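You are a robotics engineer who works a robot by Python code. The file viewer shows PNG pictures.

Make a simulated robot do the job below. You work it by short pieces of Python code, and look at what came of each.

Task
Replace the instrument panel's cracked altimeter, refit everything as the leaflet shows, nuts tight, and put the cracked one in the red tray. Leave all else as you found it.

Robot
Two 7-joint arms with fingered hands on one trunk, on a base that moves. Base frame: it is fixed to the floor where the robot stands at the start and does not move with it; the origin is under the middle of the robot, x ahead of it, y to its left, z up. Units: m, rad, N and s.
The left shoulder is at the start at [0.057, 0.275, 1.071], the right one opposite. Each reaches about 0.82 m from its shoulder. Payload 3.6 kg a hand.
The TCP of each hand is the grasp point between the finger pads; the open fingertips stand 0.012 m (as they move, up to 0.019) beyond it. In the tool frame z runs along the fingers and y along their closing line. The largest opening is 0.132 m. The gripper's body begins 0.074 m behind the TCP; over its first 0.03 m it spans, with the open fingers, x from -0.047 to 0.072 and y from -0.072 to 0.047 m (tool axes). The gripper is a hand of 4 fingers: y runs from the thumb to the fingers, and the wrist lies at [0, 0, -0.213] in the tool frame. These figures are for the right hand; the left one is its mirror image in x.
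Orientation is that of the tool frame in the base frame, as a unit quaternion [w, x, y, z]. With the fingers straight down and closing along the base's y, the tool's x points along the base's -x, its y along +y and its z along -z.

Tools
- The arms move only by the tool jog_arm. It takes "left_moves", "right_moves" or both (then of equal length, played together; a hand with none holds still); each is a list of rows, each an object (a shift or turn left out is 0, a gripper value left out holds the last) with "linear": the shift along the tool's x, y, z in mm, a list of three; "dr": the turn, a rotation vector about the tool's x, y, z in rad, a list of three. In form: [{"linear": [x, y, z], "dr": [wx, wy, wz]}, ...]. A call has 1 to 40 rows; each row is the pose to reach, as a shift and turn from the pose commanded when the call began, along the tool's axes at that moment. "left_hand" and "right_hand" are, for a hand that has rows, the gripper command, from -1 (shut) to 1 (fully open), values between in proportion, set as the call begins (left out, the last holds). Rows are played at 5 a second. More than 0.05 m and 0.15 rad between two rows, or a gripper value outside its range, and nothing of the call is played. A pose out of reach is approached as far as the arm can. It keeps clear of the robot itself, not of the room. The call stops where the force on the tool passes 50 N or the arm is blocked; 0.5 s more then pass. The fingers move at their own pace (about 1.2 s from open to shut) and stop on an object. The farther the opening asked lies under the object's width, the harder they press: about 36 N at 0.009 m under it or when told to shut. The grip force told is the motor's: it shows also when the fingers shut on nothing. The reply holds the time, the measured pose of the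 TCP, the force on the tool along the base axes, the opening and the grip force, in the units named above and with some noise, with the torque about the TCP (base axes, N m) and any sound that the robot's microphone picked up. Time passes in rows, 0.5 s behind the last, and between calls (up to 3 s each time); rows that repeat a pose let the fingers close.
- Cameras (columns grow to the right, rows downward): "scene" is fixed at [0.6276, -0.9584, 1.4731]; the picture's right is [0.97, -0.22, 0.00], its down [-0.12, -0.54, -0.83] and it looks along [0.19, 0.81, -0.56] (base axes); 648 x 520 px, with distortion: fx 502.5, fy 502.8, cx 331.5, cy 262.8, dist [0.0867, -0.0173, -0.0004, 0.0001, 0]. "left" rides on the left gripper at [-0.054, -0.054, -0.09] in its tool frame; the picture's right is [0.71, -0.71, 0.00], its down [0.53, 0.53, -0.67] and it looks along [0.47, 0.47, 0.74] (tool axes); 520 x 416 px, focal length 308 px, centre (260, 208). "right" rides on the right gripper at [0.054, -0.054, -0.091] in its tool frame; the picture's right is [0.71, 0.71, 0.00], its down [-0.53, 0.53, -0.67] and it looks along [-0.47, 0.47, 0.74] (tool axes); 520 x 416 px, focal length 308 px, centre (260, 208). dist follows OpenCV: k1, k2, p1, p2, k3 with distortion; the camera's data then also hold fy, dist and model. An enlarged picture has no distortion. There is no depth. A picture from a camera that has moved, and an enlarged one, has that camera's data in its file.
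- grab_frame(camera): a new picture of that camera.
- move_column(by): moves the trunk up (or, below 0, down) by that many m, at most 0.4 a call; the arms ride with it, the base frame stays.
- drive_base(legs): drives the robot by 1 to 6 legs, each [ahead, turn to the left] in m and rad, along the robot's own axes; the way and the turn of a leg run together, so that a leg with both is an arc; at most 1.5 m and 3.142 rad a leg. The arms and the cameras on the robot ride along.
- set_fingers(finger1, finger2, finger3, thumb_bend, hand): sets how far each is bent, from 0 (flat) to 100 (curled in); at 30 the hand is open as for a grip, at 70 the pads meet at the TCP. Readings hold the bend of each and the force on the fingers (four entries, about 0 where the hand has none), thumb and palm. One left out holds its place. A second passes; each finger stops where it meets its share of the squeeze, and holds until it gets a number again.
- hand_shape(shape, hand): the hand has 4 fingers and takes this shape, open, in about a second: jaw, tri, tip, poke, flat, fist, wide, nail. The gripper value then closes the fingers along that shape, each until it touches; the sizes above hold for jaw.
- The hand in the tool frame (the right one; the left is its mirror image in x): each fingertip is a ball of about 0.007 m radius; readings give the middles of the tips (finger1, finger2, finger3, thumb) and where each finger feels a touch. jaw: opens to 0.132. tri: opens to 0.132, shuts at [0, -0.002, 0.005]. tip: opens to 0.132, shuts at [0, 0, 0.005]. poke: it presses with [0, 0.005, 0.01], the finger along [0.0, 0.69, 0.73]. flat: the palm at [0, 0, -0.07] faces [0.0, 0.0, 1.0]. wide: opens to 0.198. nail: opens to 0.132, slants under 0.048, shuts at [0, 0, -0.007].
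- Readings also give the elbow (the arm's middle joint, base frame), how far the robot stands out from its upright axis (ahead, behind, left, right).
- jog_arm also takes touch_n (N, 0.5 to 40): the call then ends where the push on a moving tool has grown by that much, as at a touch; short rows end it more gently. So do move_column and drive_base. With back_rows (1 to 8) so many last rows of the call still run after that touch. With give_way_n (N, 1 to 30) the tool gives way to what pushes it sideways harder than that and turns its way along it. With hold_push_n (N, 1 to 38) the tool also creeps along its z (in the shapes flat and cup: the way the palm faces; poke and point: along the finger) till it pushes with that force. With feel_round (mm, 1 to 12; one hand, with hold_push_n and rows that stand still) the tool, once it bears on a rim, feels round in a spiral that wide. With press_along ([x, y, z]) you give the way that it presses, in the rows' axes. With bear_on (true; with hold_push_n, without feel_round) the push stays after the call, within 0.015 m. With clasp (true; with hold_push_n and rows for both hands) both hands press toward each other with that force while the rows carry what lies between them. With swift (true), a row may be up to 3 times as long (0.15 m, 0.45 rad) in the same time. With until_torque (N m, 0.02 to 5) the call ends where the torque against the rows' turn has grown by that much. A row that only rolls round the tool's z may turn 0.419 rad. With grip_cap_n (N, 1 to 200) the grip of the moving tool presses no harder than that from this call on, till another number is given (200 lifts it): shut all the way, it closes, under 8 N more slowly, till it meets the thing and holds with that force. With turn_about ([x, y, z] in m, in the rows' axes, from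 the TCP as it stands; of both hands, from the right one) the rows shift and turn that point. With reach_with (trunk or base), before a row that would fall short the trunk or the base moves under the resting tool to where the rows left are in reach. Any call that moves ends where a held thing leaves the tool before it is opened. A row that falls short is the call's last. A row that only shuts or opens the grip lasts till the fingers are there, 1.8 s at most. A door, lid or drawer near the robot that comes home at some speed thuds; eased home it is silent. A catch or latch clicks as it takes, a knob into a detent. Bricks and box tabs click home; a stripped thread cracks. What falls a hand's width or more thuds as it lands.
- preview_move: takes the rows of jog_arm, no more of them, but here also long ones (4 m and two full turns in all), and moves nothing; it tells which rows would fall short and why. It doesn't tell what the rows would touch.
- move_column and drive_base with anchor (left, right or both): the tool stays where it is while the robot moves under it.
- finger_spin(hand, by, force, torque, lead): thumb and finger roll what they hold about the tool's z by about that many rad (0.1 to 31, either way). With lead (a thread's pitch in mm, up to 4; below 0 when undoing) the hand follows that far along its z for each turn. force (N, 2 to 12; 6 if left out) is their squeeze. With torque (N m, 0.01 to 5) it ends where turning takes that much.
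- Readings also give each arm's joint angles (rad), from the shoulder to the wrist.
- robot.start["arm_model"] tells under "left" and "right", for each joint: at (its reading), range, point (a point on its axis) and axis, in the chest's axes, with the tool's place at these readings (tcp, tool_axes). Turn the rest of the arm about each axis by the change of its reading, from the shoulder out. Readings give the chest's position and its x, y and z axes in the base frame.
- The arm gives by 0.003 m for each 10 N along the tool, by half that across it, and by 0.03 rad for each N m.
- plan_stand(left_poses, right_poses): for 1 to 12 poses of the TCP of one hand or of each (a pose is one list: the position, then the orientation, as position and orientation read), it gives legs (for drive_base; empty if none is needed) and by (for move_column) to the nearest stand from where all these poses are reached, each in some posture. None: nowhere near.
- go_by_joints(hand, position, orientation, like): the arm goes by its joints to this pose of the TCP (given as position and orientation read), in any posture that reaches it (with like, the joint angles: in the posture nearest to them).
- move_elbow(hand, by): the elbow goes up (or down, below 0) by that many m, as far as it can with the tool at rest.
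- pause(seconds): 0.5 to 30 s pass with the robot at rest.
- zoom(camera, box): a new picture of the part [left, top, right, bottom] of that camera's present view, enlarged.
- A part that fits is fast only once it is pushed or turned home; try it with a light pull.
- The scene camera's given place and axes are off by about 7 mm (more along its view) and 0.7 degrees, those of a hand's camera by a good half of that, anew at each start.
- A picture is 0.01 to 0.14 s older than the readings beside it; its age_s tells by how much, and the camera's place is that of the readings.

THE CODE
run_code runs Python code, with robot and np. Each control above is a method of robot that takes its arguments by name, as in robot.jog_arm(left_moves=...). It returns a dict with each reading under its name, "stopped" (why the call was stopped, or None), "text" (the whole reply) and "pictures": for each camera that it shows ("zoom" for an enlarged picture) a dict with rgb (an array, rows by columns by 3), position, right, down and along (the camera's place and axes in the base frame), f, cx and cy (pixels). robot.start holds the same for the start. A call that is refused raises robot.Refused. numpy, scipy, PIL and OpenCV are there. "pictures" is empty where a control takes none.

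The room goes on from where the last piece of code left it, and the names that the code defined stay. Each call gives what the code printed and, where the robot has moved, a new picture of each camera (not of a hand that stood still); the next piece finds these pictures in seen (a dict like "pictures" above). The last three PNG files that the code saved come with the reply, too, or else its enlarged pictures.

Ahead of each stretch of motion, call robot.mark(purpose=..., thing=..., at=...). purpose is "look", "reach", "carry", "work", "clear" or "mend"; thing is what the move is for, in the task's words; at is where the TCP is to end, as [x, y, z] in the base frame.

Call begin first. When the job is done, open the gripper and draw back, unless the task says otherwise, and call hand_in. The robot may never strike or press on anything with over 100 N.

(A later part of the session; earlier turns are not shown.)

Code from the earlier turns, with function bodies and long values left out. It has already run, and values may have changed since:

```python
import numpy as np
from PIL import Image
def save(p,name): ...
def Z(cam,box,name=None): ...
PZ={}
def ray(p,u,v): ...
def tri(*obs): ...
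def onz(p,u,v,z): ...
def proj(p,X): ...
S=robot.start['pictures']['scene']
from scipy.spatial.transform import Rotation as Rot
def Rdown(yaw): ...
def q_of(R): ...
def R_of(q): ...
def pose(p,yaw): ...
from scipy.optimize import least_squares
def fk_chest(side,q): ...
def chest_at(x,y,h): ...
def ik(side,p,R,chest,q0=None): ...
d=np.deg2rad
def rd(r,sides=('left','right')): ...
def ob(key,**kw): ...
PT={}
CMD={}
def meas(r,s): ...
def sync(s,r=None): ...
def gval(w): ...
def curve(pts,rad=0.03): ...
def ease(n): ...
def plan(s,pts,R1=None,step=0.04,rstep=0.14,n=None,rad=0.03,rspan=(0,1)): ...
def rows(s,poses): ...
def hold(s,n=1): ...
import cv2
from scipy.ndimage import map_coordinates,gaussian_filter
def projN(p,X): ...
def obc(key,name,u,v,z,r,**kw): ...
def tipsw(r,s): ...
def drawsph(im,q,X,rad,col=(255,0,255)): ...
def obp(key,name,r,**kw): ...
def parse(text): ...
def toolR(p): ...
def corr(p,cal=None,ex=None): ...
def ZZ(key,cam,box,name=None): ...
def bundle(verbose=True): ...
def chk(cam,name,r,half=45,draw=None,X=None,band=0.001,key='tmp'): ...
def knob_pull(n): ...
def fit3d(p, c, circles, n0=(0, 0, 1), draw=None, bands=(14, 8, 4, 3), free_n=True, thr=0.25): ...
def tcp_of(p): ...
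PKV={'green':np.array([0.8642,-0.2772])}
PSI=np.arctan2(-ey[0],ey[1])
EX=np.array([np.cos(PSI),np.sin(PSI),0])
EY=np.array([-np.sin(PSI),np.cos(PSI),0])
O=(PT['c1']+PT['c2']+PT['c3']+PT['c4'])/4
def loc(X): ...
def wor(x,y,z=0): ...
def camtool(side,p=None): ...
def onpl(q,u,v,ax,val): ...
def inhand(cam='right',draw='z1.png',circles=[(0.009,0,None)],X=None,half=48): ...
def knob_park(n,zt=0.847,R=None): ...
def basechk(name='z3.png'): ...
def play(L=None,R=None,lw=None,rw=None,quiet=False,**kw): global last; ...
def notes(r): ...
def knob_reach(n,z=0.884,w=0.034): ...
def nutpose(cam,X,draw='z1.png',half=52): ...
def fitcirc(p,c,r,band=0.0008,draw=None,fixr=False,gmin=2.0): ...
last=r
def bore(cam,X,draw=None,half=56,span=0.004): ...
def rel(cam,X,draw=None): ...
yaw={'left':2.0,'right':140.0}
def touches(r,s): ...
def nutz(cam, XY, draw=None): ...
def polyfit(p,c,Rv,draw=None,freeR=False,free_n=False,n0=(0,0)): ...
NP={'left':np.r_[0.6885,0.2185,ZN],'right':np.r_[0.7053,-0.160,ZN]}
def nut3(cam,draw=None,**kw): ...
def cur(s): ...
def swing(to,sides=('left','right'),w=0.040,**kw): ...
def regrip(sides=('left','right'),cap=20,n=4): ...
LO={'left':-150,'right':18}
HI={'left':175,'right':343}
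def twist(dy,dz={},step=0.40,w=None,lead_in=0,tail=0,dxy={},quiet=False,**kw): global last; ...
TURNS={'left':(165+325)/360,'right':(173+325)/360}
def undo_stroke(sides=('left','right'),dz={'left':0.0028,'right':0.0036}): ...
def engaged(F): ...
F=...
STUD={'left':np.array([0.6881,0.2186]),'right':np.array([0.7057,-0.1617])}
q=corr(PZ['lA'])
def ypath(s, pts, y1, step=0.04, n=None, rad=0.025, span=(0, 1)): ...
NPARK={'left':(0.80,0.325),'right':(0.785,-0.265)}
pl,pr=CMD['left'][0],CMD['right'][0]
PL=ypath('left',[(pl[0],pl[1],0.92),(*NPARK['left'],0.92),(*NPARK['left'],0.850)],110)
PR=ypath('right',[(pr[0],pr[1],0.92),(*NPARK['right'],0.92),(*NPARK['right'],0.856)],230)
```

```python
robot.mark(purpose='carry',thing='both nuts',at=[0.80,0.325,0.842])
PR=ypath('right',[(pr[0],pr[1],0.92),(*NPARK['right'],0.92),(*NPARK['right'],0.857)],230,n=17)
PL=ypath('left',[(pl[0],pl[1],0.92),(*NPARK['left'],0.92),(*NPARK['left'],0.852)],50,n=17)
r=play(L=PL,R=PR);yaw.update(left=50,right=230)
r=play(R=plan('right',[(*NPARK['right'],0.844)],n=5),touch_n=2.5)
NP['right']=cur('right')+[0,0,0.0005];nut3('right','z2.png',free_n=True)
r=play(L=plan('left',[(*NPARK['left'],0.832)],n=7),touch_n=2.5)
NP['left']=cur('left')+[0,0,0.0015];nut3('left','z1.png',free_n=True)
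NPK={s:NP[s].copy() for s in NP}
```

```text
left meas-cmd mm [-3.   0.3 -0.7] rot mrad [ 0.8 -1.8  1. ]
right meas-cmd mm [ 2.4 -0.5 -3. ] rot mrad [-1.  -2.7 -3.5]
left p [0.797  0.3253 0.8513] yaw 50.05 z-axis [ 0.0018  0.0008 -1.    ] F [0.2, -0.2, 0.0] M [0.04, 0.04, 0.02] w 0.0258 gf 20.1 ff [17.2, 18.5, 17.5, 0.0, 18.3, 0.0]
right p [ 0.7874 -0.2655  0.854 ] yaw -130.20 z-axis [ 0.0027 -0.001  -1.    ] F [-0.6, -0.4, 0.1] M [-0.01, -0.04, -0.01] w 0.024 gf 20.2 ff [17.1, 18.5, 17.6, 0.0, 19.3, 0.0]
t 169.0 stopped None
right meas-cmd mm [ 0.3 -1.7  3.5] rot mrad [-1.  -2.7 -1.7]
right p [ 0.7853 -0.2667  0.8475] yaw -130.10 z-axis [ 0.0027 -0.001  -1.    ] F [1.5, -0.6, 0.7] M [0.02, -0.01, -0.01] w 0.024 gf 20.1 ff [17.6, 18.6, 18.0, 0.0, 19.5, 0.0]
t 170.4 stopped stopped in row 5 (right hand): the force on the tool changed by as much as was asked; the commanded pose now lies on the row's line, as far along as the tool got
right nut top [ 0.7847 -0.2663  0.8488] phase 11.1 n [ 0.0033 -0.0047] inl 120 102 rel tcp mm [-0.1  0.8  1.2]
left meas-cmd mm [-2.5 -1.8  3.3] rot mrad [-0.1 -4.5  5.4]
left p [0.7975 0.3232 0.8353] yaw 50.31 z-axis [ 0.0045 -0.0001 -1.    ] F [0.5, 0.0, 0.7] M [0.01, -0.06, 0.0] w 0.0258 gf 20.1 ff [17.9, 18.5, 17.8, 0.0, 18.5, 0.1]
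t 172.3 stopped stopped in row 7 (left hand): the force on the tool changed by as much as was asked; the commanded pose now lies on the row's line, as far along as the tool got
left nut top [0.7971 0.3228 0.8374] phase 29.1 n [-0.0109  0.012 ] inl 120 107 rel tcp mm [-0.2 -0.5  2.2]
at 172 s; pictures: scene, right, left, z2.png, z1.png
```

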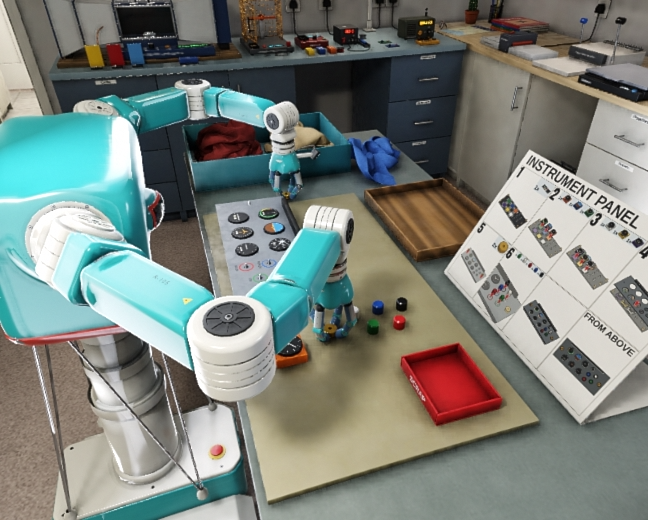

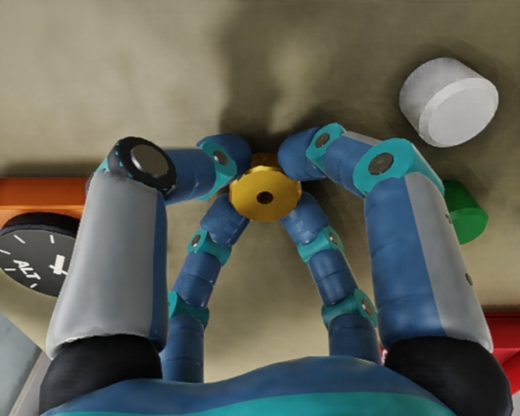

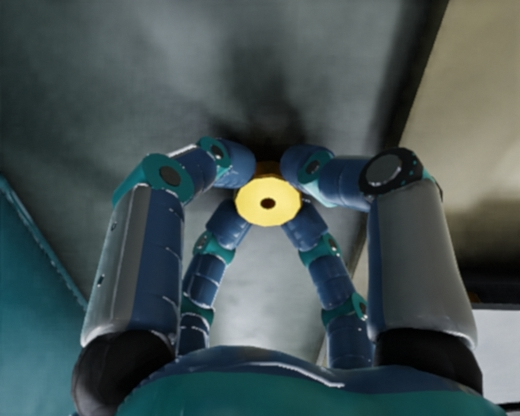

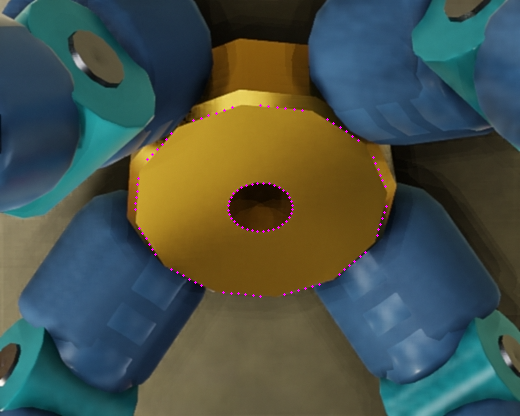

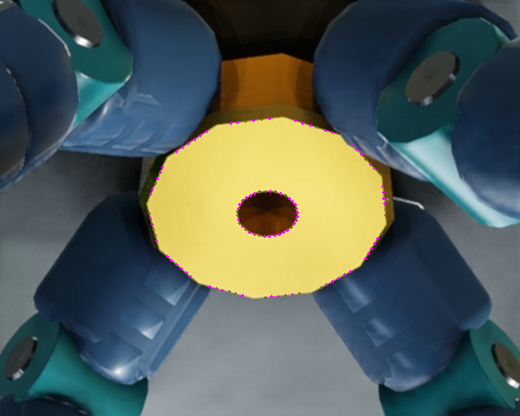

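```python
def setframe(L,R):
    global PSI,EX,EY,O
    v=np.array(L[:2])-np.array(R[:2]);PSI=np.arctan2(-v[0],v[1]);EX=np.array([np.cos(PSI),np.sin(PSI),0]);EY=np.array([-np.sin(PSI),np.cos(PSI),0])
    O=np.r_[(np.array(L[:2])+np.array(R[:2]))/2,0.8669]+0.0024*EX;print('panel',O,np.degrees(PSI),np.linalg.norm(v))
setframe(STUD['left'],STUD['right'])
ZZ('sE','scene',[205,190,305,270],'z3.png')
GL=wor(0.0805,0.125,0.0195);GRt=wor(0.0805,-0.125,0.0195);print(GL,GRt)
robot.mark(purpose='reach',thing='face plate',at=[float(a) for a in GRt])
pl,pr=CMD['left'][0],CMD['right'][0];ps=np.degrees(PSI)
PR=hold('right',2)+ypath('right',[(pr[0],pr[1],0.93),(GRt[0],GRt[1],0.93),GRt+[-0.001,0,0.002]],135+ps,span=(0.15,0.85))
PL=hold('left',2)+ypath('left',[(pl[0],pl[1],0.93),(GL[0],GL[1],0.93),GL+[0.001,0,0.001]],45+ps,n=len(PR)-2)
r=play(L=PL,R=PR,lw=0.038,rw=0.038);yaw.update(left=45+ps,right=135+ps)
print(len(PR),loc(cur('left'))*1000,loc(cur('right'))*1000)
```

```text
panel [0.6993 0.0286 0.8669] 2.6497152748724493 0.3807070395986919
[0.7739 0.1571 0.8864] [ 0.7855 -0.0926  0.8864]
left meas-cmd mm [-0.5  0.2  0.1] rot mrad [ 1.8  0.8 -0.1]
right meas-cmd mm [1.2 0.9 0.3] rot mrad [-1.9  0.7  0.1]
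left p [0.7744 0.1573 0.8875] yaw 47.65 z-axis [-0.0008  0.0018 -1.    ] F [-0.5, 0.2, -0.5] M [0.01, 0.0, 0.0] w 0.0389 gf 0.1 ff [0.0, 0.1, 0.0, 0.1, 0.0, 0.0]
right p [ 0.7857 -0.0917  0.8887] yaw 137.65 z-axis [-0.0007 -0.0019 -1.    ] F [-0.4, 0.3, 0.5] M [-0.03, -0.01, 0.0] w 0.0392 gf 0.1 ff [0.0, 0.1, 0.1, 0.0, 0.0, 0.0]
t 177.6 stopped None
20 [ 81.434  125.6271  20.9987] [  79.4202 -124.8293   21.585 ]
at 178 s; pictures: scene, right, left, z3.png
```

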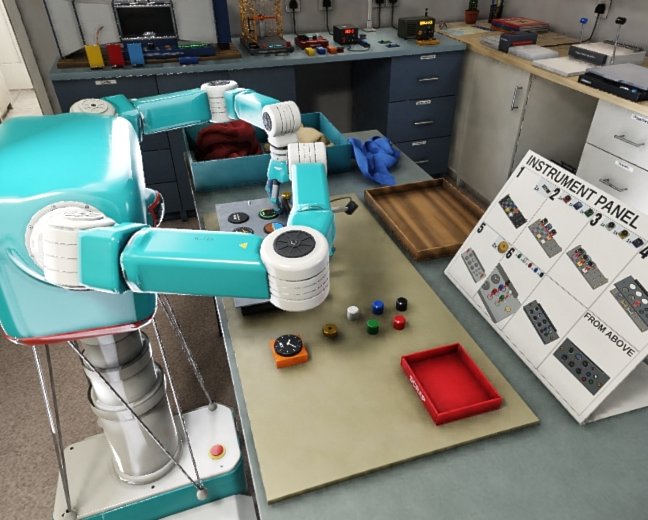

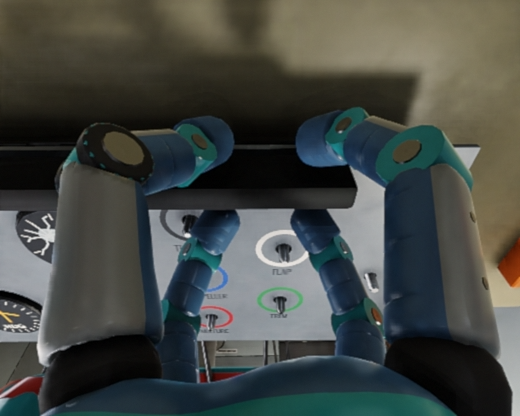

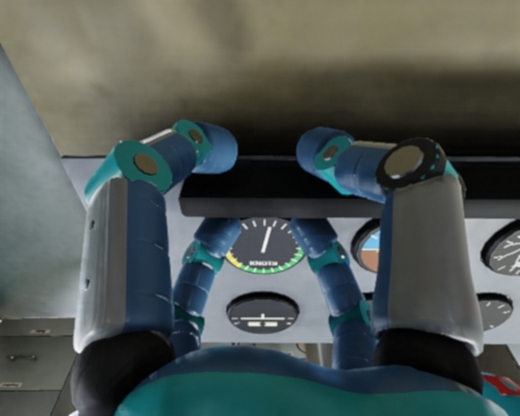

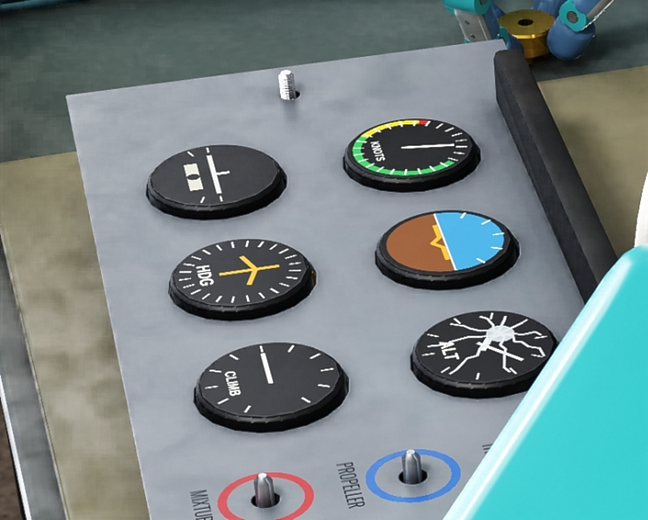

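```python
ZZ('pr0','right',[235,215,395,343],'z1.png');ZZ('pl0','left',[190,205,350,333],'z2.png');ZZ('pr0b','right',[190,130,370,274],'z3.png')
LOC={'black':(0.0457,-0.0879),'blue':(-0.0026,-0.088),'red':(-0.0509,-0.0881),'green':(-0.0286,-0.1361),'white':(0.0234,-0.1361)}
for n in('white','green'):
    c,rr,inl=fitcirc(PZ['pr0'],wor(*LOC[n]),0.0156,band=0.0012);print(n,loc(c)*1000,rr,inl)
for cam,k,uvs in(('right','pr0b',[(230,46),(230,175),(230,228)]),):
    for uv,z in zip(uvs,(0.8669,0.891,0.891)):print(uv,loc(onz(corr(PZ[k]),*uv,z))*1000)
```

```text
white [  23.1814 -135.5436    0.    ] 0.015552009736062756 90
green [ -29.3274 -135.4294    0.    ] 0.015498048622938848 108
(230, 46) [  88.8402 -126.9792    0.    ]
(230, 175) [  84.7196 -126.4612   24.1   ]
(230, 228) [  75.6863 -126.5786   24.1   ]
at 178 s; pictures: z1.png, z2.png, z3.png
```

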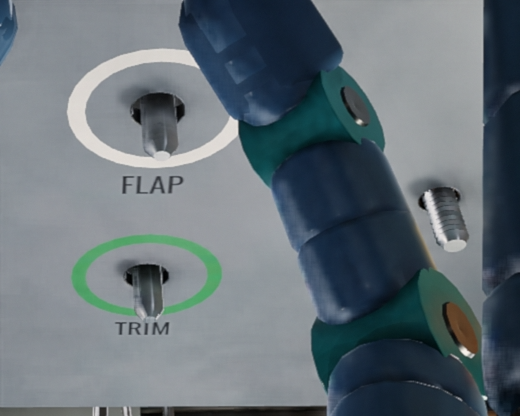

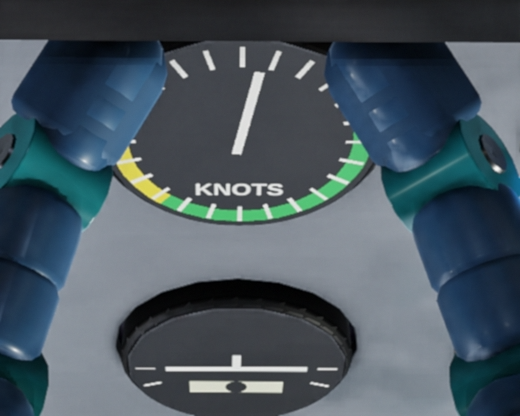

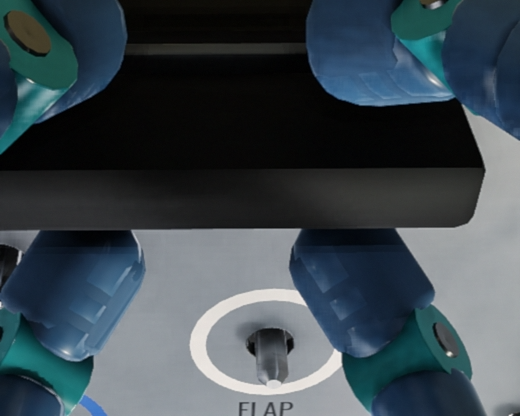

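```python
PL=[(CMD['left'][0]-0.0007*EX+[0,0,-0.002],CMD['left'][1])]*6
PR=[(CMD['right'][0]+0.001*EX+[0,0,-0.0025],CMD['right'][1])]*6
r=play(L=PL,R=PR,lw=0,rw=0,grip_cap_n=200);touches(r,'left');touches(r,'right');print(r.get('left_mean force'),r.get('right_mean force'))
print(loc(cur('left'))*1000,loc(cur('right'))*1000)
G0={s:(cur(s),meas(r,s)[1]) for s in('left','right')};C0={s:CMD[s] for s in CMD}
ZZ('pr1','right',[235,215,395,343],'z1.png');ZZ('pl1','left',[190,205,350,333],'z2.png');
```

```text
left meas-cmd mm [0.4 0.4 0. ] rot mrad [4.7 4.3 2.6]
right meas-cmd mm [-0.7  0.1 -0.8] rot mrad [-3.7  1.4  0.1]
left p [0.7746 0.1575 0.8854] yaw 47.80 z-axis [-0.0043  0.0047 -1.    ] F [-1.2, -0.6, 0.0] M [0.12, 0.13, -0.03] w 0.0181 gf 25.4 ff [25.3, 27.1, 22.4, 0.0, 23.1, 0.0]
right p [ 0.7848 -0.0924  0.8851] yaw 137.65 z-axis [-0.0014 -0.0037 -1.    ] F [0.7, 0.8, -0.6] M [-0.09, 0.2, 0.02] w 0.0177 gf 35.9 ff [32.1, 33.6, 34.7, 0.0, 36.6, 0.1]
t 179.3 stopped None
left touch [[-0.0117, 0.0038, 0.0076], [-0.0025, 0.0135, 0.0077], [0.0133, -0.003, 0.007], [0.0024, -0.0104, 0.0038]] tips [[-0.0132, 0.0, 0.0057], [0.0, 0.0144, 0.0044], [0.0148, 0.0003, 0.0037], [0.0005, -0.0121, 0.0031]]
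right touch [[0.011, 0.0031, 0.0091], [0.0025, 0.0129, 0.008], [-0.013, -0.0027, 0.0087], [-0.0022, -0.0087, 0.0041]] tips [[0.0134, 0.0004, 0.0041], [-0.0005, 0.0144, 0.0041], [-0.0152, -0.0003, 0.0058], [0.0008, -0.011, 0.0031]]
[-0.76, -0.2, 0.17] [-0.03, 0.03, 0.4]
[ 81.1323 125.3284  18.6405] [  79.8078 -125.1502   17.8762]
at 179 s; pictures: scene, right, left, z1.png, z2.png
```

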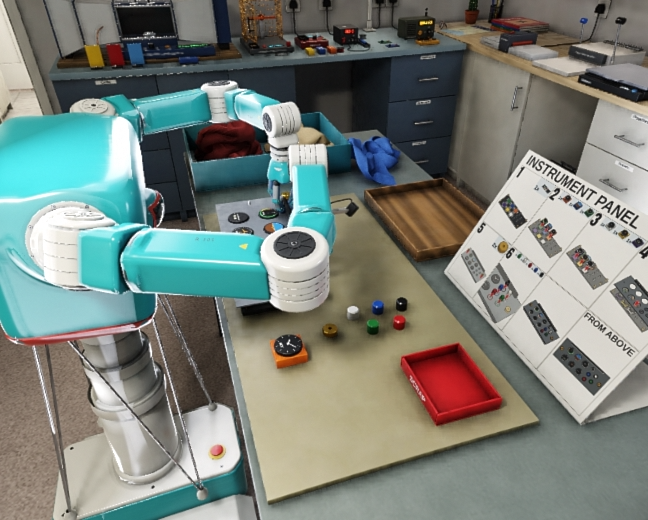

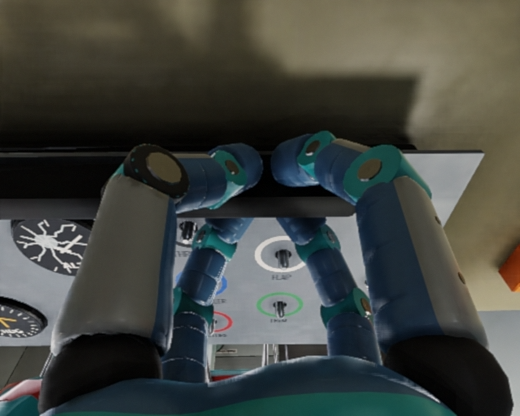

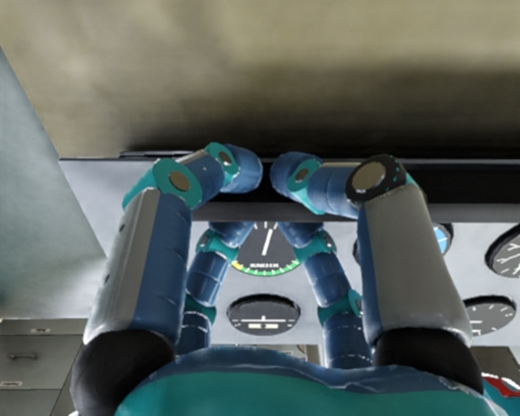

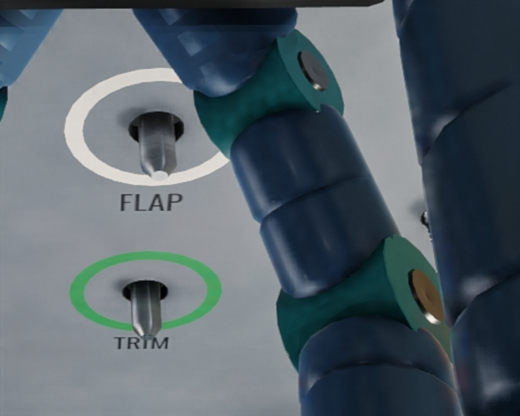

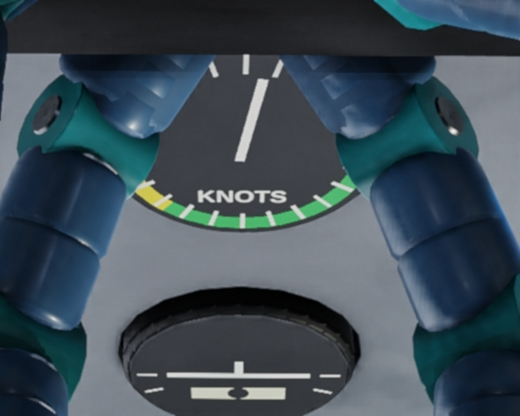

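```python
def both(shift=(0,0,0),roll=0.0,dyaw=0.0,n=3,tail=0,via=None,about=None,lshift=(0,0,0),rshift=(0,0,0),**kw):
    # moves both hands as one rigid body; roll about the shield's axis (positive lifts the plate's front)
    pl,pr=CMD['left'][0],CMD['right'][0];mid=(pl+pr)/2 if about is None else np.array(about);ax=(pl-pr)/np.linalg.norm(pl-pr)
    c,sl=curve([np.zeros(3)]+(list(via) if via else [])+[np.array(shift,float)],0.02) if np.linalg.norm(shift)>0 or via else (np.zeros((2,3)),np.array([0,1.]))
    P={'left':[],'right':[]}
    for t in ease(n):
        sh=np.array([np.interp(t*sl[-1],sl,c[:,j]) for j in range(3)]);Q=(Rot.from_euler('z',dyaw*t)*Rot.from_rotvec(ax*roll*t)).as_matrix()
        for s,e in(('left',lshift),('right',rshift)):P[s].append((mid+sh+Q@(CMD[s][0]-mid)+np.array(e)*t,Q@CMD[s][1]))
    for s in P:P[s]+= [P[s][-1]]*tail
    if kw.pop('dry',False):return P
    r=play(L=P['left'],R=P['right'],**kw)
    if tail:print('mean F',r.get('left_mean force'),r.get('right_mean force'))
    return r
def platefit(draw='z1.png',guess=None):
    # tilt and place of the plate from the white and green rings in the right hand's camera
    p=ZZ('tmpP','right',[235,200,355,336]);q=corr(p);t,R=tcp_of(p);out={}
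    return p
robot.mark(purpose='carry',thing='face plate',at=[0.785,-0.092,0.891])
r=both((0,0,0.006),n=3,tail=2);touches(r,'left');touches(r,'right')
print(loc(cur('left'))*1000,loc(cur('right'))*1000)
ZZ('pr2','right',[235,215,395,343],'z1.png');ZZ('pl2','left',[190,205,350,333],'z2.png');ZZ('s3','scene',[205,190,365,318],'z3.png');
```

```text
left meas-cmd mm [-0.3  0.4 -0.9] rot mrad [ 6.3  0.6 -0.1]
right meas-cmd mm [-0.7 -1.7 -0.6] rot mrad [-5.2 -2.3  0.8]
left p [0.7739 0.1575 0.8905] yaw 47.65 z-axis [-0.0006  0.0063 -1.    ] F [-1.2, -1.7, -0.9] M [0.17, -0.01, -0.07] w 0.0181 gf 35.9 ff [40.7, 39.9, 35.3, 0.0, 32.7, 0.0]
right p [ 0.7848 -0.0942  0.8913] yaw 137.69 z-axis [ 0.0023 -0.0052 -1.    ] F [1.1, 1.9, -1.5] M [-0.14, -0.03, 0.01] w 0.0183 gf 35.9 ff [36.9, 36.2, 35.8, 0.1, 35.6, 0.0]
t 180.5 stopped None
mean F [-1.55, -1.79, -0.87] [0.49, 2.37, -1.41]
left touch [[-0.0109, 0.0039, 0.0098], [-0.0026, 0.0132, 0.0078], [0.0133, -0.0031, 0.0069], [0.002, -0.0089, 0.0032]] tips [[-0.0129, -0.0005, 0.0044], [0.0, 0.0146, 0.0051], [0.0148, 0.0003, 0.0037], [0.0003, -0.0107, 0.0031]]
right touch [[0.0107, 0.0039, 0.009], [0.0029, 0.0125, 0.0084], [-0.013, -0.0031, 0.0079], [-0.0019, -0.0085, 0.0025]] tips [[0.0134, 0.0004, 0.0041], [-0.0005, 0.0144, 0.0041], [-0.0152, -0.0003, 0.0058], [-0.0011, -0.0111, 0.0035]]
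[ 80.2401 125.1519  24.3736] [  79.2598 -126.6314   24.5796]
at 181 s; pictures: scene, right, left, z1.png, z2.png, z3.png
```

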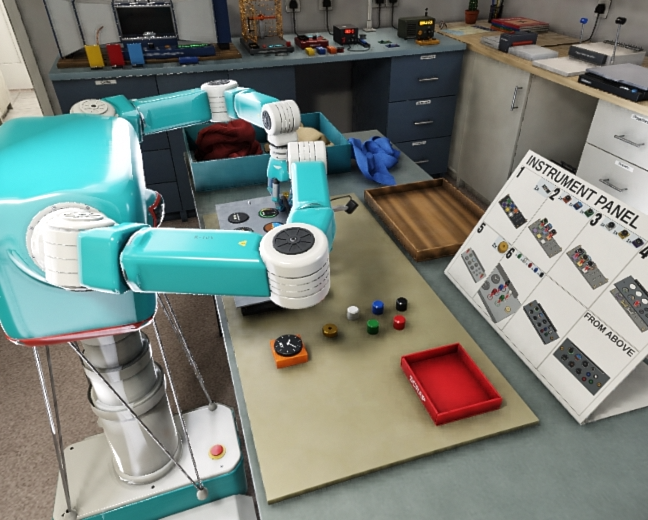

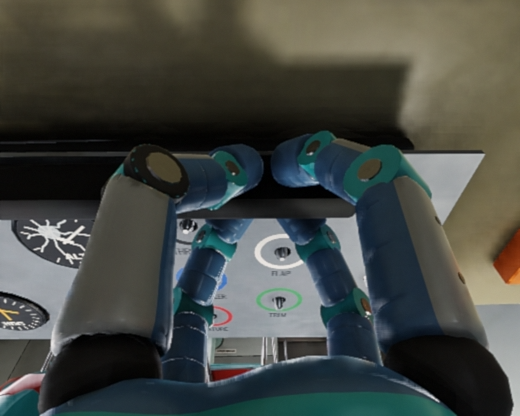

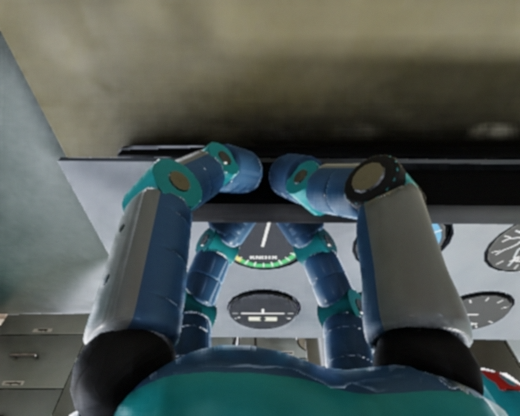

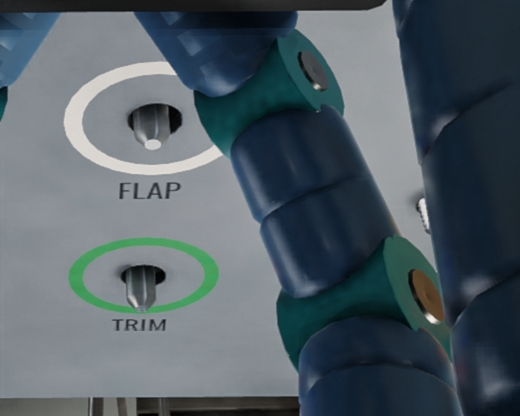

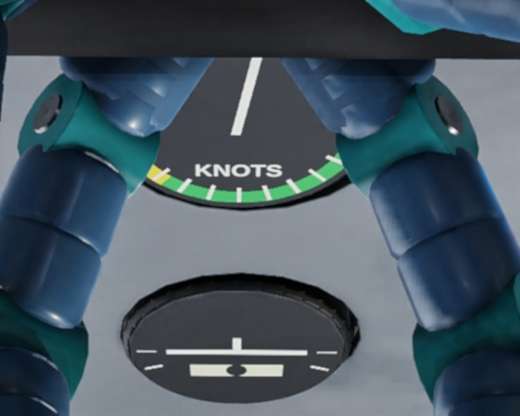

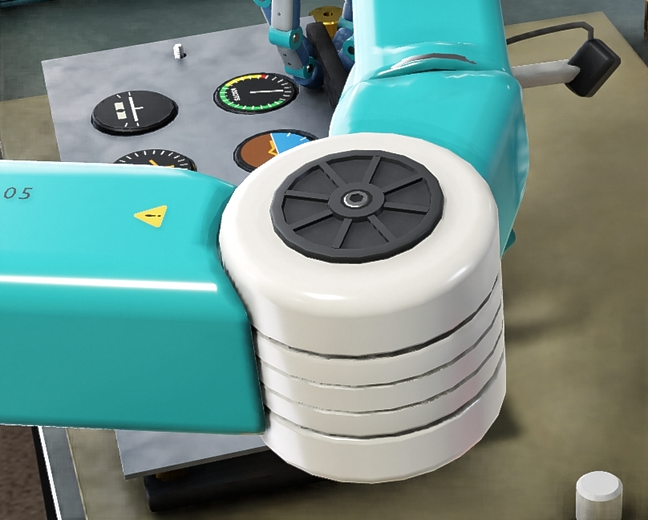

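```python
def platefit(draw='z1.png',x0=None):
    # pose of the plate (world) from the white and green rings and the front edge, right hand's camera
    p=ZZ('tmpP','right',[215,215,375,343]);q=corr(p);img=gaussian_filter(p['rgb'].astype(float),(0.8,0.8,0));H,W=img.shape[:2]
    t,Rt=tcp_of(p)
    th=np.radians(np.arange(0,360,4));M=[];Tg=[]
    for n in('white','green'):
        for r_ in(0.0155,0.0125):
            M.append(np.c_[LOC[n][0]+r_*np.cos(th),LOC[n][1]+r_*np.sin(th),0*th]);Tg.append(np.c_[-np.sin(th),np.cos(th),0*th])
    ys=np.linspace(-0.158,-0.112,25);M.append(np.c_[np.full(25,-0.0875),ys,0*ys]);Tg.append(np.tile([0,1,0],(25,1)))
    M=np.vstack(M);Tg=np.vstack(Tg);ref=np.array([0.0805,-0.125,0])
    def W_(x,P): return x[:3]+(P-ref)@(Rot.from_euler('z',x[3])*Rot.from_euler('y',x[4])*Rot.from_euler('x',x[5])).as_matrix().T
    def pts(x):
        U=projN(q,W_(x,M));T_=projN(q,W_(x,M+Tg*1e-4))-U;N=np.stack([T_[:,1],-T_[:,0]],1);return U,N/np.linalg.norm(N,axis=1)[:,None]
    def run(x,bands):
        xi=x.copy()
        for b in bands:
            U,N=pts(x);tt=np.linspace(-b,b,4*b+1);uv=U[:,None]+tt[None,:,None]*N[:,None]
            ok=((uv[...,0]>1)&(uv[...,0]<W-2)&(uv[...,1]>1)&(uv[...,1]<H-2)).all(1)
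            V=np.stack([map_coordinates(img[...,k],[uv[...,1],uv[...,0]],order=1,mode='nearest') for k in range(3)],-1)
            G=np.linalg.norm(np.gradient(V,axis=1),axis=2)*2;j=G[:,1:-1].argmax(1)+1;ok&=G.max(1)>6
            E=uv[np.arange(len(U)),j]
            s=least_squares(lambda y:np.r_[((pts(y)[0]-E)*N).sum(1)[ok],(y[5]-xi[5])*300,(y[2]-xi[2])*1000],x,loss='cauchy',f_scale=0.7,x_scale=[.001,.001,.001,.01,.01,.01]);x=s.x
        return x,int((np.abs(s.fun[:-2])<0.7).sum())
    best=None;yw=np.arctan2(-Rt[0,1],Rt[1,1])-d(135)
    g=t+Rt@np.array([0,0,0.006])+[0,0,-0.0122]
    for roll in(np.radians(np.arange(-6,6.1,1.0)) if x0 is None else [x0]):
        for dx in(-0.001,0.001):
            try:o=run(np.r_[g+dx*EX,yw,roll,0],(4,3,2))
            except Exception:continue
            if best is None or o[1]>best[1]:best=o
    x,inl=best
    if draw:
        im=p['rgb'].copy()
        for u,v in pts(x)[0]: cv2.circle(im,(int(round(u)),int(round(v))),0,(255,0,255),-1)
        Image.fromarray(im).save(draw)
    print('plate ref loc',(loc(x[:3])*1000).round(1),'yaw %.2f roll %.2f pitch %.2f'%tuple(np.degrees(x[3:])),'inl',inl,'green hole',(loc(W_(x,np.array([[*LOC['green'],0]]))[0])*1000).round(1),'rel tcp',((x[:3]-t)*1000).round(1))
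    return x
x=platefit('z2.png')
mid=(CMD['left'][0]+CMD['right'][0])/2-[0,0,0.006]
r=both((0,0,0.001),roll=0.075,n=4,tail=2,about=mid);touches(r,'left');touches(r,'right')
x=platefit()
```

```text
plate ref loc [  80.  -125.9    7.2] yaw 2.67 roll -2.17 pitch 0.03 inl 308 green hole [ -29.  -137.1    3.1] rel tcp [  0.7   0.7 -17.4]
left meas-cmd mm [ 0.7  0.8 -1.6] rot mrad [ 1.2 -1.4 -8.1]
right meas-cmd mm [ 0.2 -2.  -1.2] rot mrad [-4.8 -7.4  0.4]
left p [0.7754 0.1579 0.8908] yaw 47.10 z-axis [-0.0735 -0.0016 -0.9973] F [-2.2, -3.6, -1.8] M [0.14, -0.1, -0.18] w 0.0182 gf 36.3 ff [45.7, 41.5, 37.9, 0.0, 32.3, 0.0]
right p [ 0.7861 -0.0945  0.8917] yaw 137.72 z-axis [-0.0675 -0.0082 -0.9977] F [-0.6, 3.3, -2.4] M [-0.1, -0.06, 0.12] w 0.0183 gf 36.2 ff [41.2, 37.2, 38.5, 0.0, 34.9, 0.0]
t 182.2 stopped None
mean F [-1.12, -4.09, -1.49] [-0.15, 3.39, -1.61]
left touch [[-0.0102, 0.0043, 0.0105], [-0.0027, 0.0131, 0.0079], [0.0131, -0.0034, 0.0077], [0.0021, -0.0085, 0.0039]] tips [[-0.0129, -0.0005, 0.0044], [0.0, 0.0146, 0.0051], [0.0148, 0.0003, 0.0037], [0.0003, -0.0107, 0.0031]]
right touch [[0.0112, 0.0037, 0.0096], [0.0026, 0.0136, 0.0071], [-0.0131, -0.0027, 0.0073], [-0.002, -0.0091, 0.0031]] tips [[0.0134, 0.0004, 0.0041], [-0.0005, 0.0144, 0.0041], [-0.0152, -0.0003, 0.0058], [-0.0011, -0.0111, 0.0035]]
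plate ref loc [  79.3 -125.9    7.4] yaw 2.50 roll 1.20 pitch -0.09 inl 316 green hole [ -29.8 -136.7    9.7] rel tcp [ -0.8   0.7 -17.7]
at 182 s; pictures: scene, left, z2.png, z1.png
```

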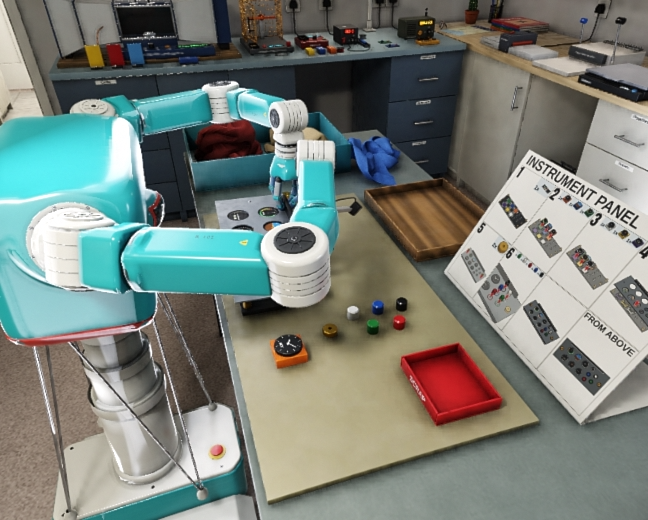

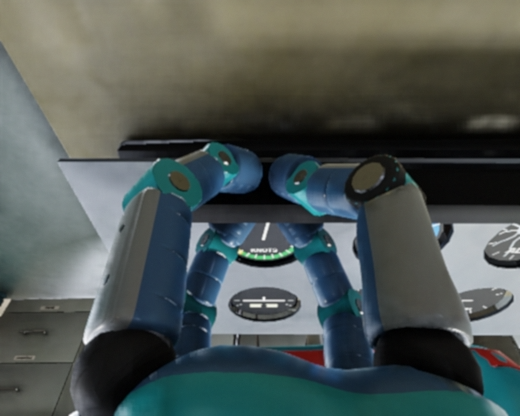

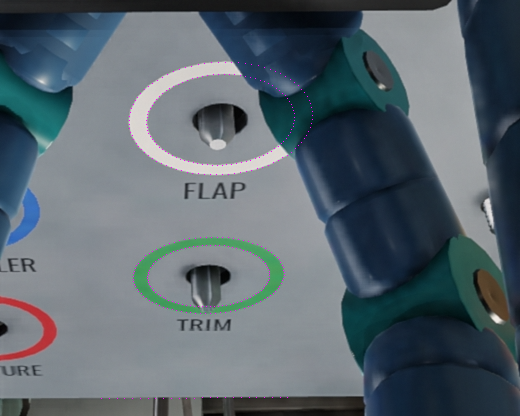

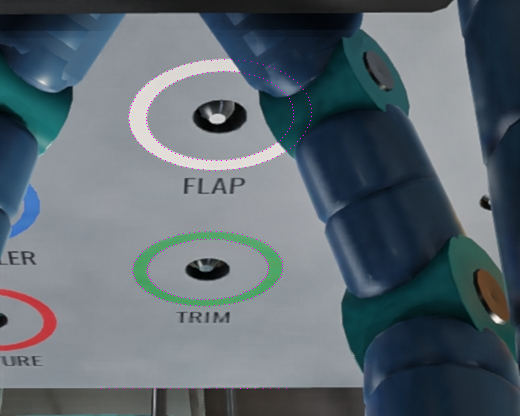

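```python
PSI0=d(4.653);O0=np.array([(PT['c1']+PT['c2']+PT['c3']+PT['c4'])/4][0])
def loc0(X):
    X=np.array(X)-O0;return np.array([X@[np.cos(PSI0),np.sin(PSI0),0],X@[-np.sin(PSI0),np.cos(PSI0),0],X[2]])
for uv in[(113,458),(568,367)]:print(loc0(onz(corr(PZ['s1']),*uv,0.8325))*1000)
print('wood',[loc(onz(corr(S),*uv,0.8205))*1000 for uv in[(415,262),(366,206)]],'knobs',{k:(loc(np.r_[v,0.85])*1000).round(0) for k,v in PKV.items()})
P=both(0.1725*EX+[0,0,-0.030],roll=-0.015,n=14,via=[np.array([0,0,0.028]),0.1725*EX+[0,0,0.028]],dry=True)
print(robot.preview_move(left_moves=rows('left',P['left']),right_moves=rows('right',P['right']))['text'])
ch=(np.array(last['chest position']),np.array(last['chest axes']).T)
for s in P:
    for i in(8,13):print(s,ik(s,*P[s][i],ch,last[s+'_joint angles'])[:2])
```

```text
[ -76.8842 -202.5846  -34.4337]
[  72.2333 -203.4201  -34.4337]
wood [array([ 329.8915, -106.1925,  -46.4   ]), array([312.193 , 184.8296, -46.4   ])] knobs {'green': array([ 151., -313.,  -17.]), 'black': array([ 227., -265.,  -17.]), 'blue': array([ 180., -262.,  -17.]), 'red': array([ 202., -313.,  -17.])}
left hand would fall short: row 11, 12 (row 11: the arm is stretched; short by 0.007 m and 0.0 rad; another posture of the arm reaches the last pose; with reach_with the robot looks for a place from which the rows are in reach)
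left fingertips at the last pose, as now bent (base frame): [[0.956, 0.175, 0.857], [0.936, 0.176, 0.857], [0.937, 0.155, 0.858], [0.955, 0.158, 0.858]]
right fingertips at the last pose, as now bent (base frame): [[0.968, -0.096, 0.858], [0.948, -0.098, 0.859], [0.947, -0.077, 0.858], [0.966, -0.079, 0.859]]
left (array([ 1.709 ,  0.3875, -1.1838,  0.7608, -1.5413,  1.7445, -0.1061]), np.float64(1.4831222770376689e-06))
left (array([ 1.7187,  0.1218, -1.2989,  0.198 , -1.5144,  1.6252, -0.4205]), np.float64(0.00029295483539030603))
right (array([ 1.6228,  0.6004, -1.1411,  1.0321, -1.5395,  1.7632,  0.0336]), np.float64(8.854609529164938e-07))
right (array([ 1.5801,  0.482 , -1.1936,  0.7922, -1.5925,  1.6586, -0.1158]), np.float64(1.5830136113201792e-06))
at 182 s; pictures: scene
```

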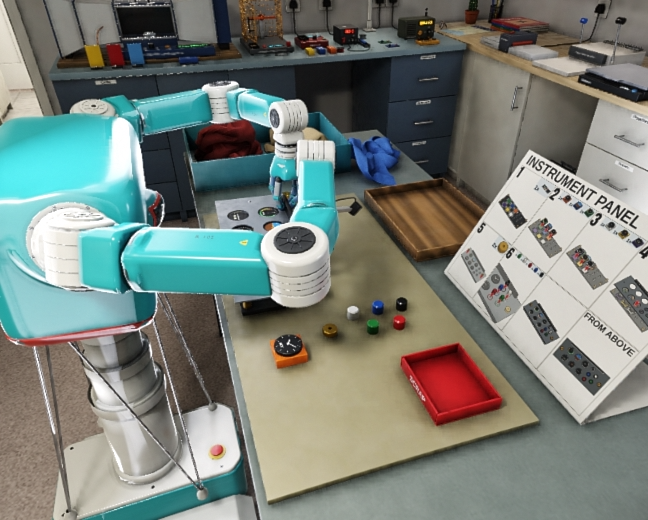

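```python
def P7(pr): return [float(a) for a in pr[0]]+q_of(pr[1])
lp=[P7(P['left'][i]) for i in(0,9,11,13)];rp=[P7(P['right'][i]) for i in(0,9,11,13)]
print(robot.plan_stand(left_poses=lp,right_poses=rp)['text'])
rp2=rp+[pose((0.7017,-0.3035,0.862),d(185)),pose((0.65,-0.062,0.885),d(140)),pose((0.944,-0.436,0.87),d(185)),pose((0.944,-0.436,0.92),d(185))]
print(robot.plan_stand(left_poses=lp,right_poses=rp2)['text'])
for sh,rl in((0.167*EX+0.015*EY,-0.025),(0.167*EX+0.015*EY,-0.04)):
    P2=both(sh+[0,0,-0.030],roll=rl,n=14,via=[np.array([0,0,0.028]),sh+[0,0,0.028]],dry=True)
    print(robot.preview_move(left_moves=rows('left',P2['left']),right_moves=rows('right',P2['right']))['text'].split('\n')[0],[ik('left',*P2['left'][i],ch,last['left_joint angles'])[0][3].round(2) for i in(9,10,11,12,13)])
```

```text
legs: [[0.15, 0.0]]
by: 0.1
legs: [[0.0, -0.464], [0.1677, 0.0], [0.0, 0.464]]
by: 0.2
every row is in reach [np.float64(0.63), np.float64(0.5), np.float64(0.53), np.float64(0.54), np.float64(0.55)]
every row is in reach [np.float64(0.67), np.float64(0.55), np.float64(0.58), np.float64(0.6), np.float64(0.6)]
at 182 s; pictures: scene
```

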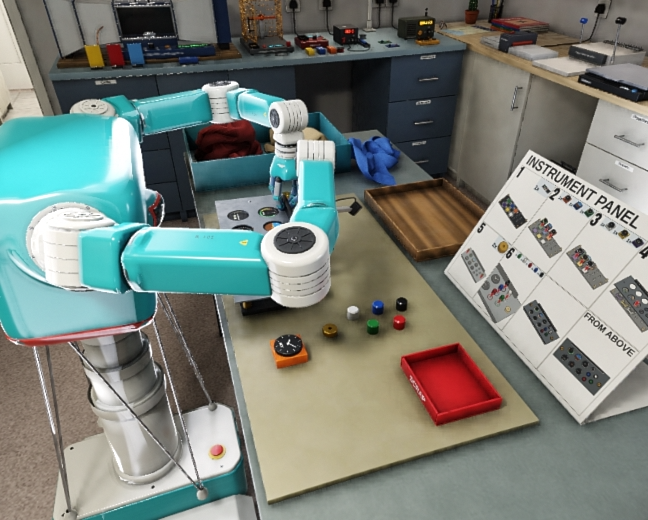

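```python
CUP={s:CMD[s] for s in CMD}
sh=0.168*EX+0.02*EY
robot.mark(purpose='carry',thing='face plate',at=[float(a) for a in CMD['right'][0]+sh+[0,0,-0.039]])
r=both(sh+[0,0,-0.005],roll=-0.025,n=15,via=[np.array([0,0,0.028]),sh+[0,0,0.028]])
touches(r,'left');touches(r,'right');print(r['left_joint angles'],r['chest position'])
x=platefit()
ZZ('s4','scene',[200,180,400,340],'z3.png');
```

```text
left meas-cmd mm [ 0.4  0.1 -1.9] rot mrad [ 1.8  0.2 -8.1]
right meas-cmd mm [ 0.2 -0.4 -0.5] rot mrad [-3.  -2.8  4.7]
left p [0.942  0.185  0.8855] yaw 47.14 z-axis [-0.0502 -0.0001 -0.9987] F [-0.6, -2.1, -2.5] M [0.08, -0.1, -0.23] w 0.0182 gf 35.5 ff [46.7, 39.6, 39.5, 0.0, 31.8, 0.0]
right p [ 0.953  -0.0652  0.8874] yaw 137.94 z-axis [-0.0471 -0.0054 -0.9989] F [0.9, 2.6, -1.7] M [-0.05, -0.08, 0.07] w 0.0183 gf 36.3 ff [41.2, 38.9, 39.1, 0.1, 37.3, 0.1]
t 185.7 stopped None
left touch [[-0.0102, 0.0048, 0.0098], [-0.0034, 0.0129, 0.0072], [0.0126, -0.0031, 0.0073], [0.0017, -0.009, 0.0022]] tips [[-0.0129, -0.0005, 0.0044], [0.0, 0.0146, 0.0051], [0.0148, 0.0003, 0.0037], [0.0003, -0.0107, 0.0031]]
right touch [[0.0105, 0.004, 0.0099], [0.003, 0.0138, 0.0073], [-0.0131, -0.0033, 0.0072], [-0.0019, -0.0096, 0.0042]] tips [[0.0134, 0.0004, 0.0041], [-0.0005, 0.0144, 0.0041], [-0.0159, -0.0002, 0.0039], [-0.0011, -0.0111, 0.0035]]
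[1.686, 0.318, -1.21, 0.546, -1.581, 1.679, -0.276] [0.3552, 0.0164, 1.0497]
plate ref loc [ 248.7 -105.6    3.2] yaw 2.40 roll -0.72 pitch -0.12 inl 307 green hole [ 139.5 -116.2    1.9] rel tcp [  0.1   0.6 -17.3]
at 186 s; pictures: scene, right, left, z1.png, z3.png
```

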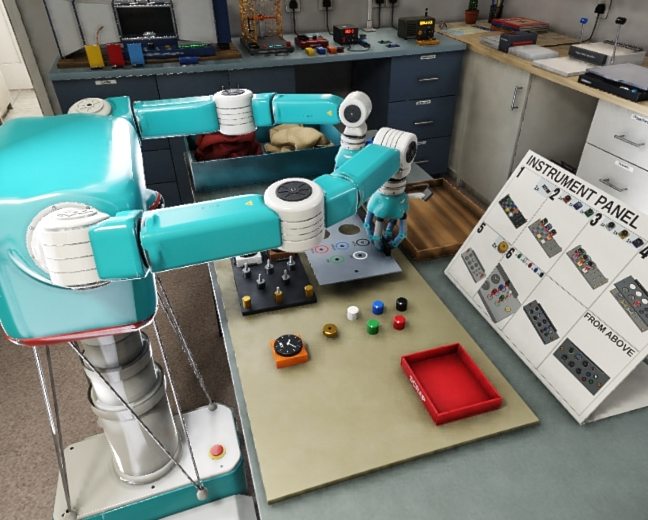

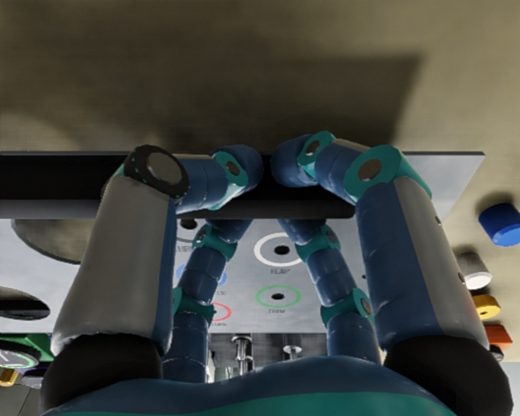

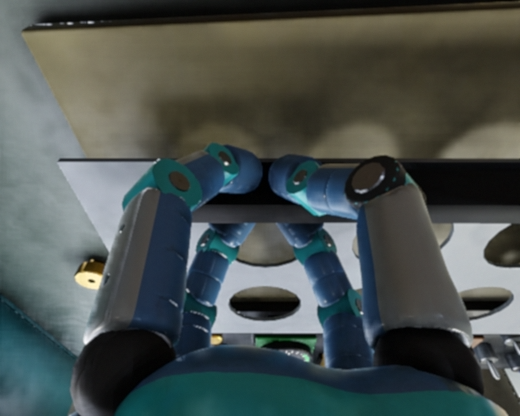

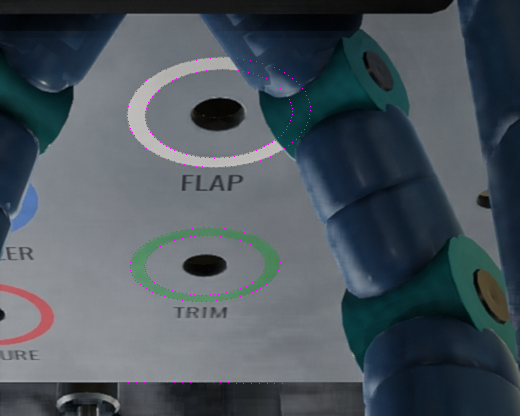

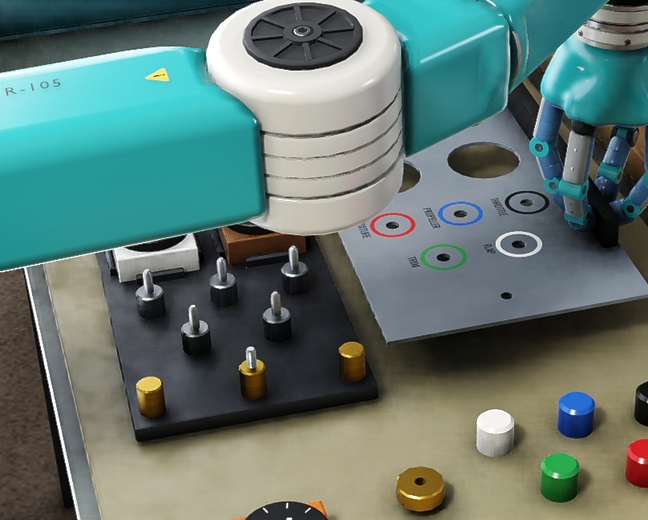

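```python
r=both((0,0,-0.039),n=8,touch_n=3.0)
x=platefit()
print(loc(cur('left'))*1000,loc(cur('right'))*1000,loc(CMD['left'][0])*1000,loc(CMD['right'][0])*1000)
ZZ('s5','scene',[230,220,420,330],'z3.png');
```

```text
left meas-cmd mm [1.4 0.  3.3] rot mrad [-0.1 -0.6 -8.1]
right meas-cmd mm [-0.8 -0.6  2.1] rot mrad [-1.5  0.9  4.7]
left p [0.943  0.1849 0.8517] yaw 47.14 z-axis [-0.0494 -0.0019 -0.9988] F [-0.8, -0.6, -0.5] M [0.08, -0.02, -0.11] w 0.0178 gf 36.2 ff [44.4, 40.0, 36.4, 0.0, 31.9, 0.0]
right p [ 0.952  -0.0654  0.851 ] yaw 137.95 z-axis [-0.0508 -0.004  -0.9987] F [1.0, 1.6, -1.9] M [0.01, 0.02, 0.1] w 0.0179 gf 36.3 ff [39.9, 37.9, 39.6, 0.1, 37.7, 0.0]
t 188.1 stopped stopped in row 8 (left hand): the force on the tool changed by as much as was asked; the commanded pose now lies on the row's line, as far along as the tool got
plate ref loc [ 248.  -105.6  -33. ] yaw 2.45 roll 0.16 pitch -0.01 inl 315 green hole [ 138.9 -116.4  -32.7] rel tcp [ -0.3   0.7 -17.5]
[250.3561 144.7346 -15.213 ] [ 248.2116 -106.3056  -15.5036] [249.2485 144.9532 -15.2   ] [ 248.9506 -104.9543  -15.9   ]
at 188 s; pictures: scene, right, left, z1.png, z3.png
```

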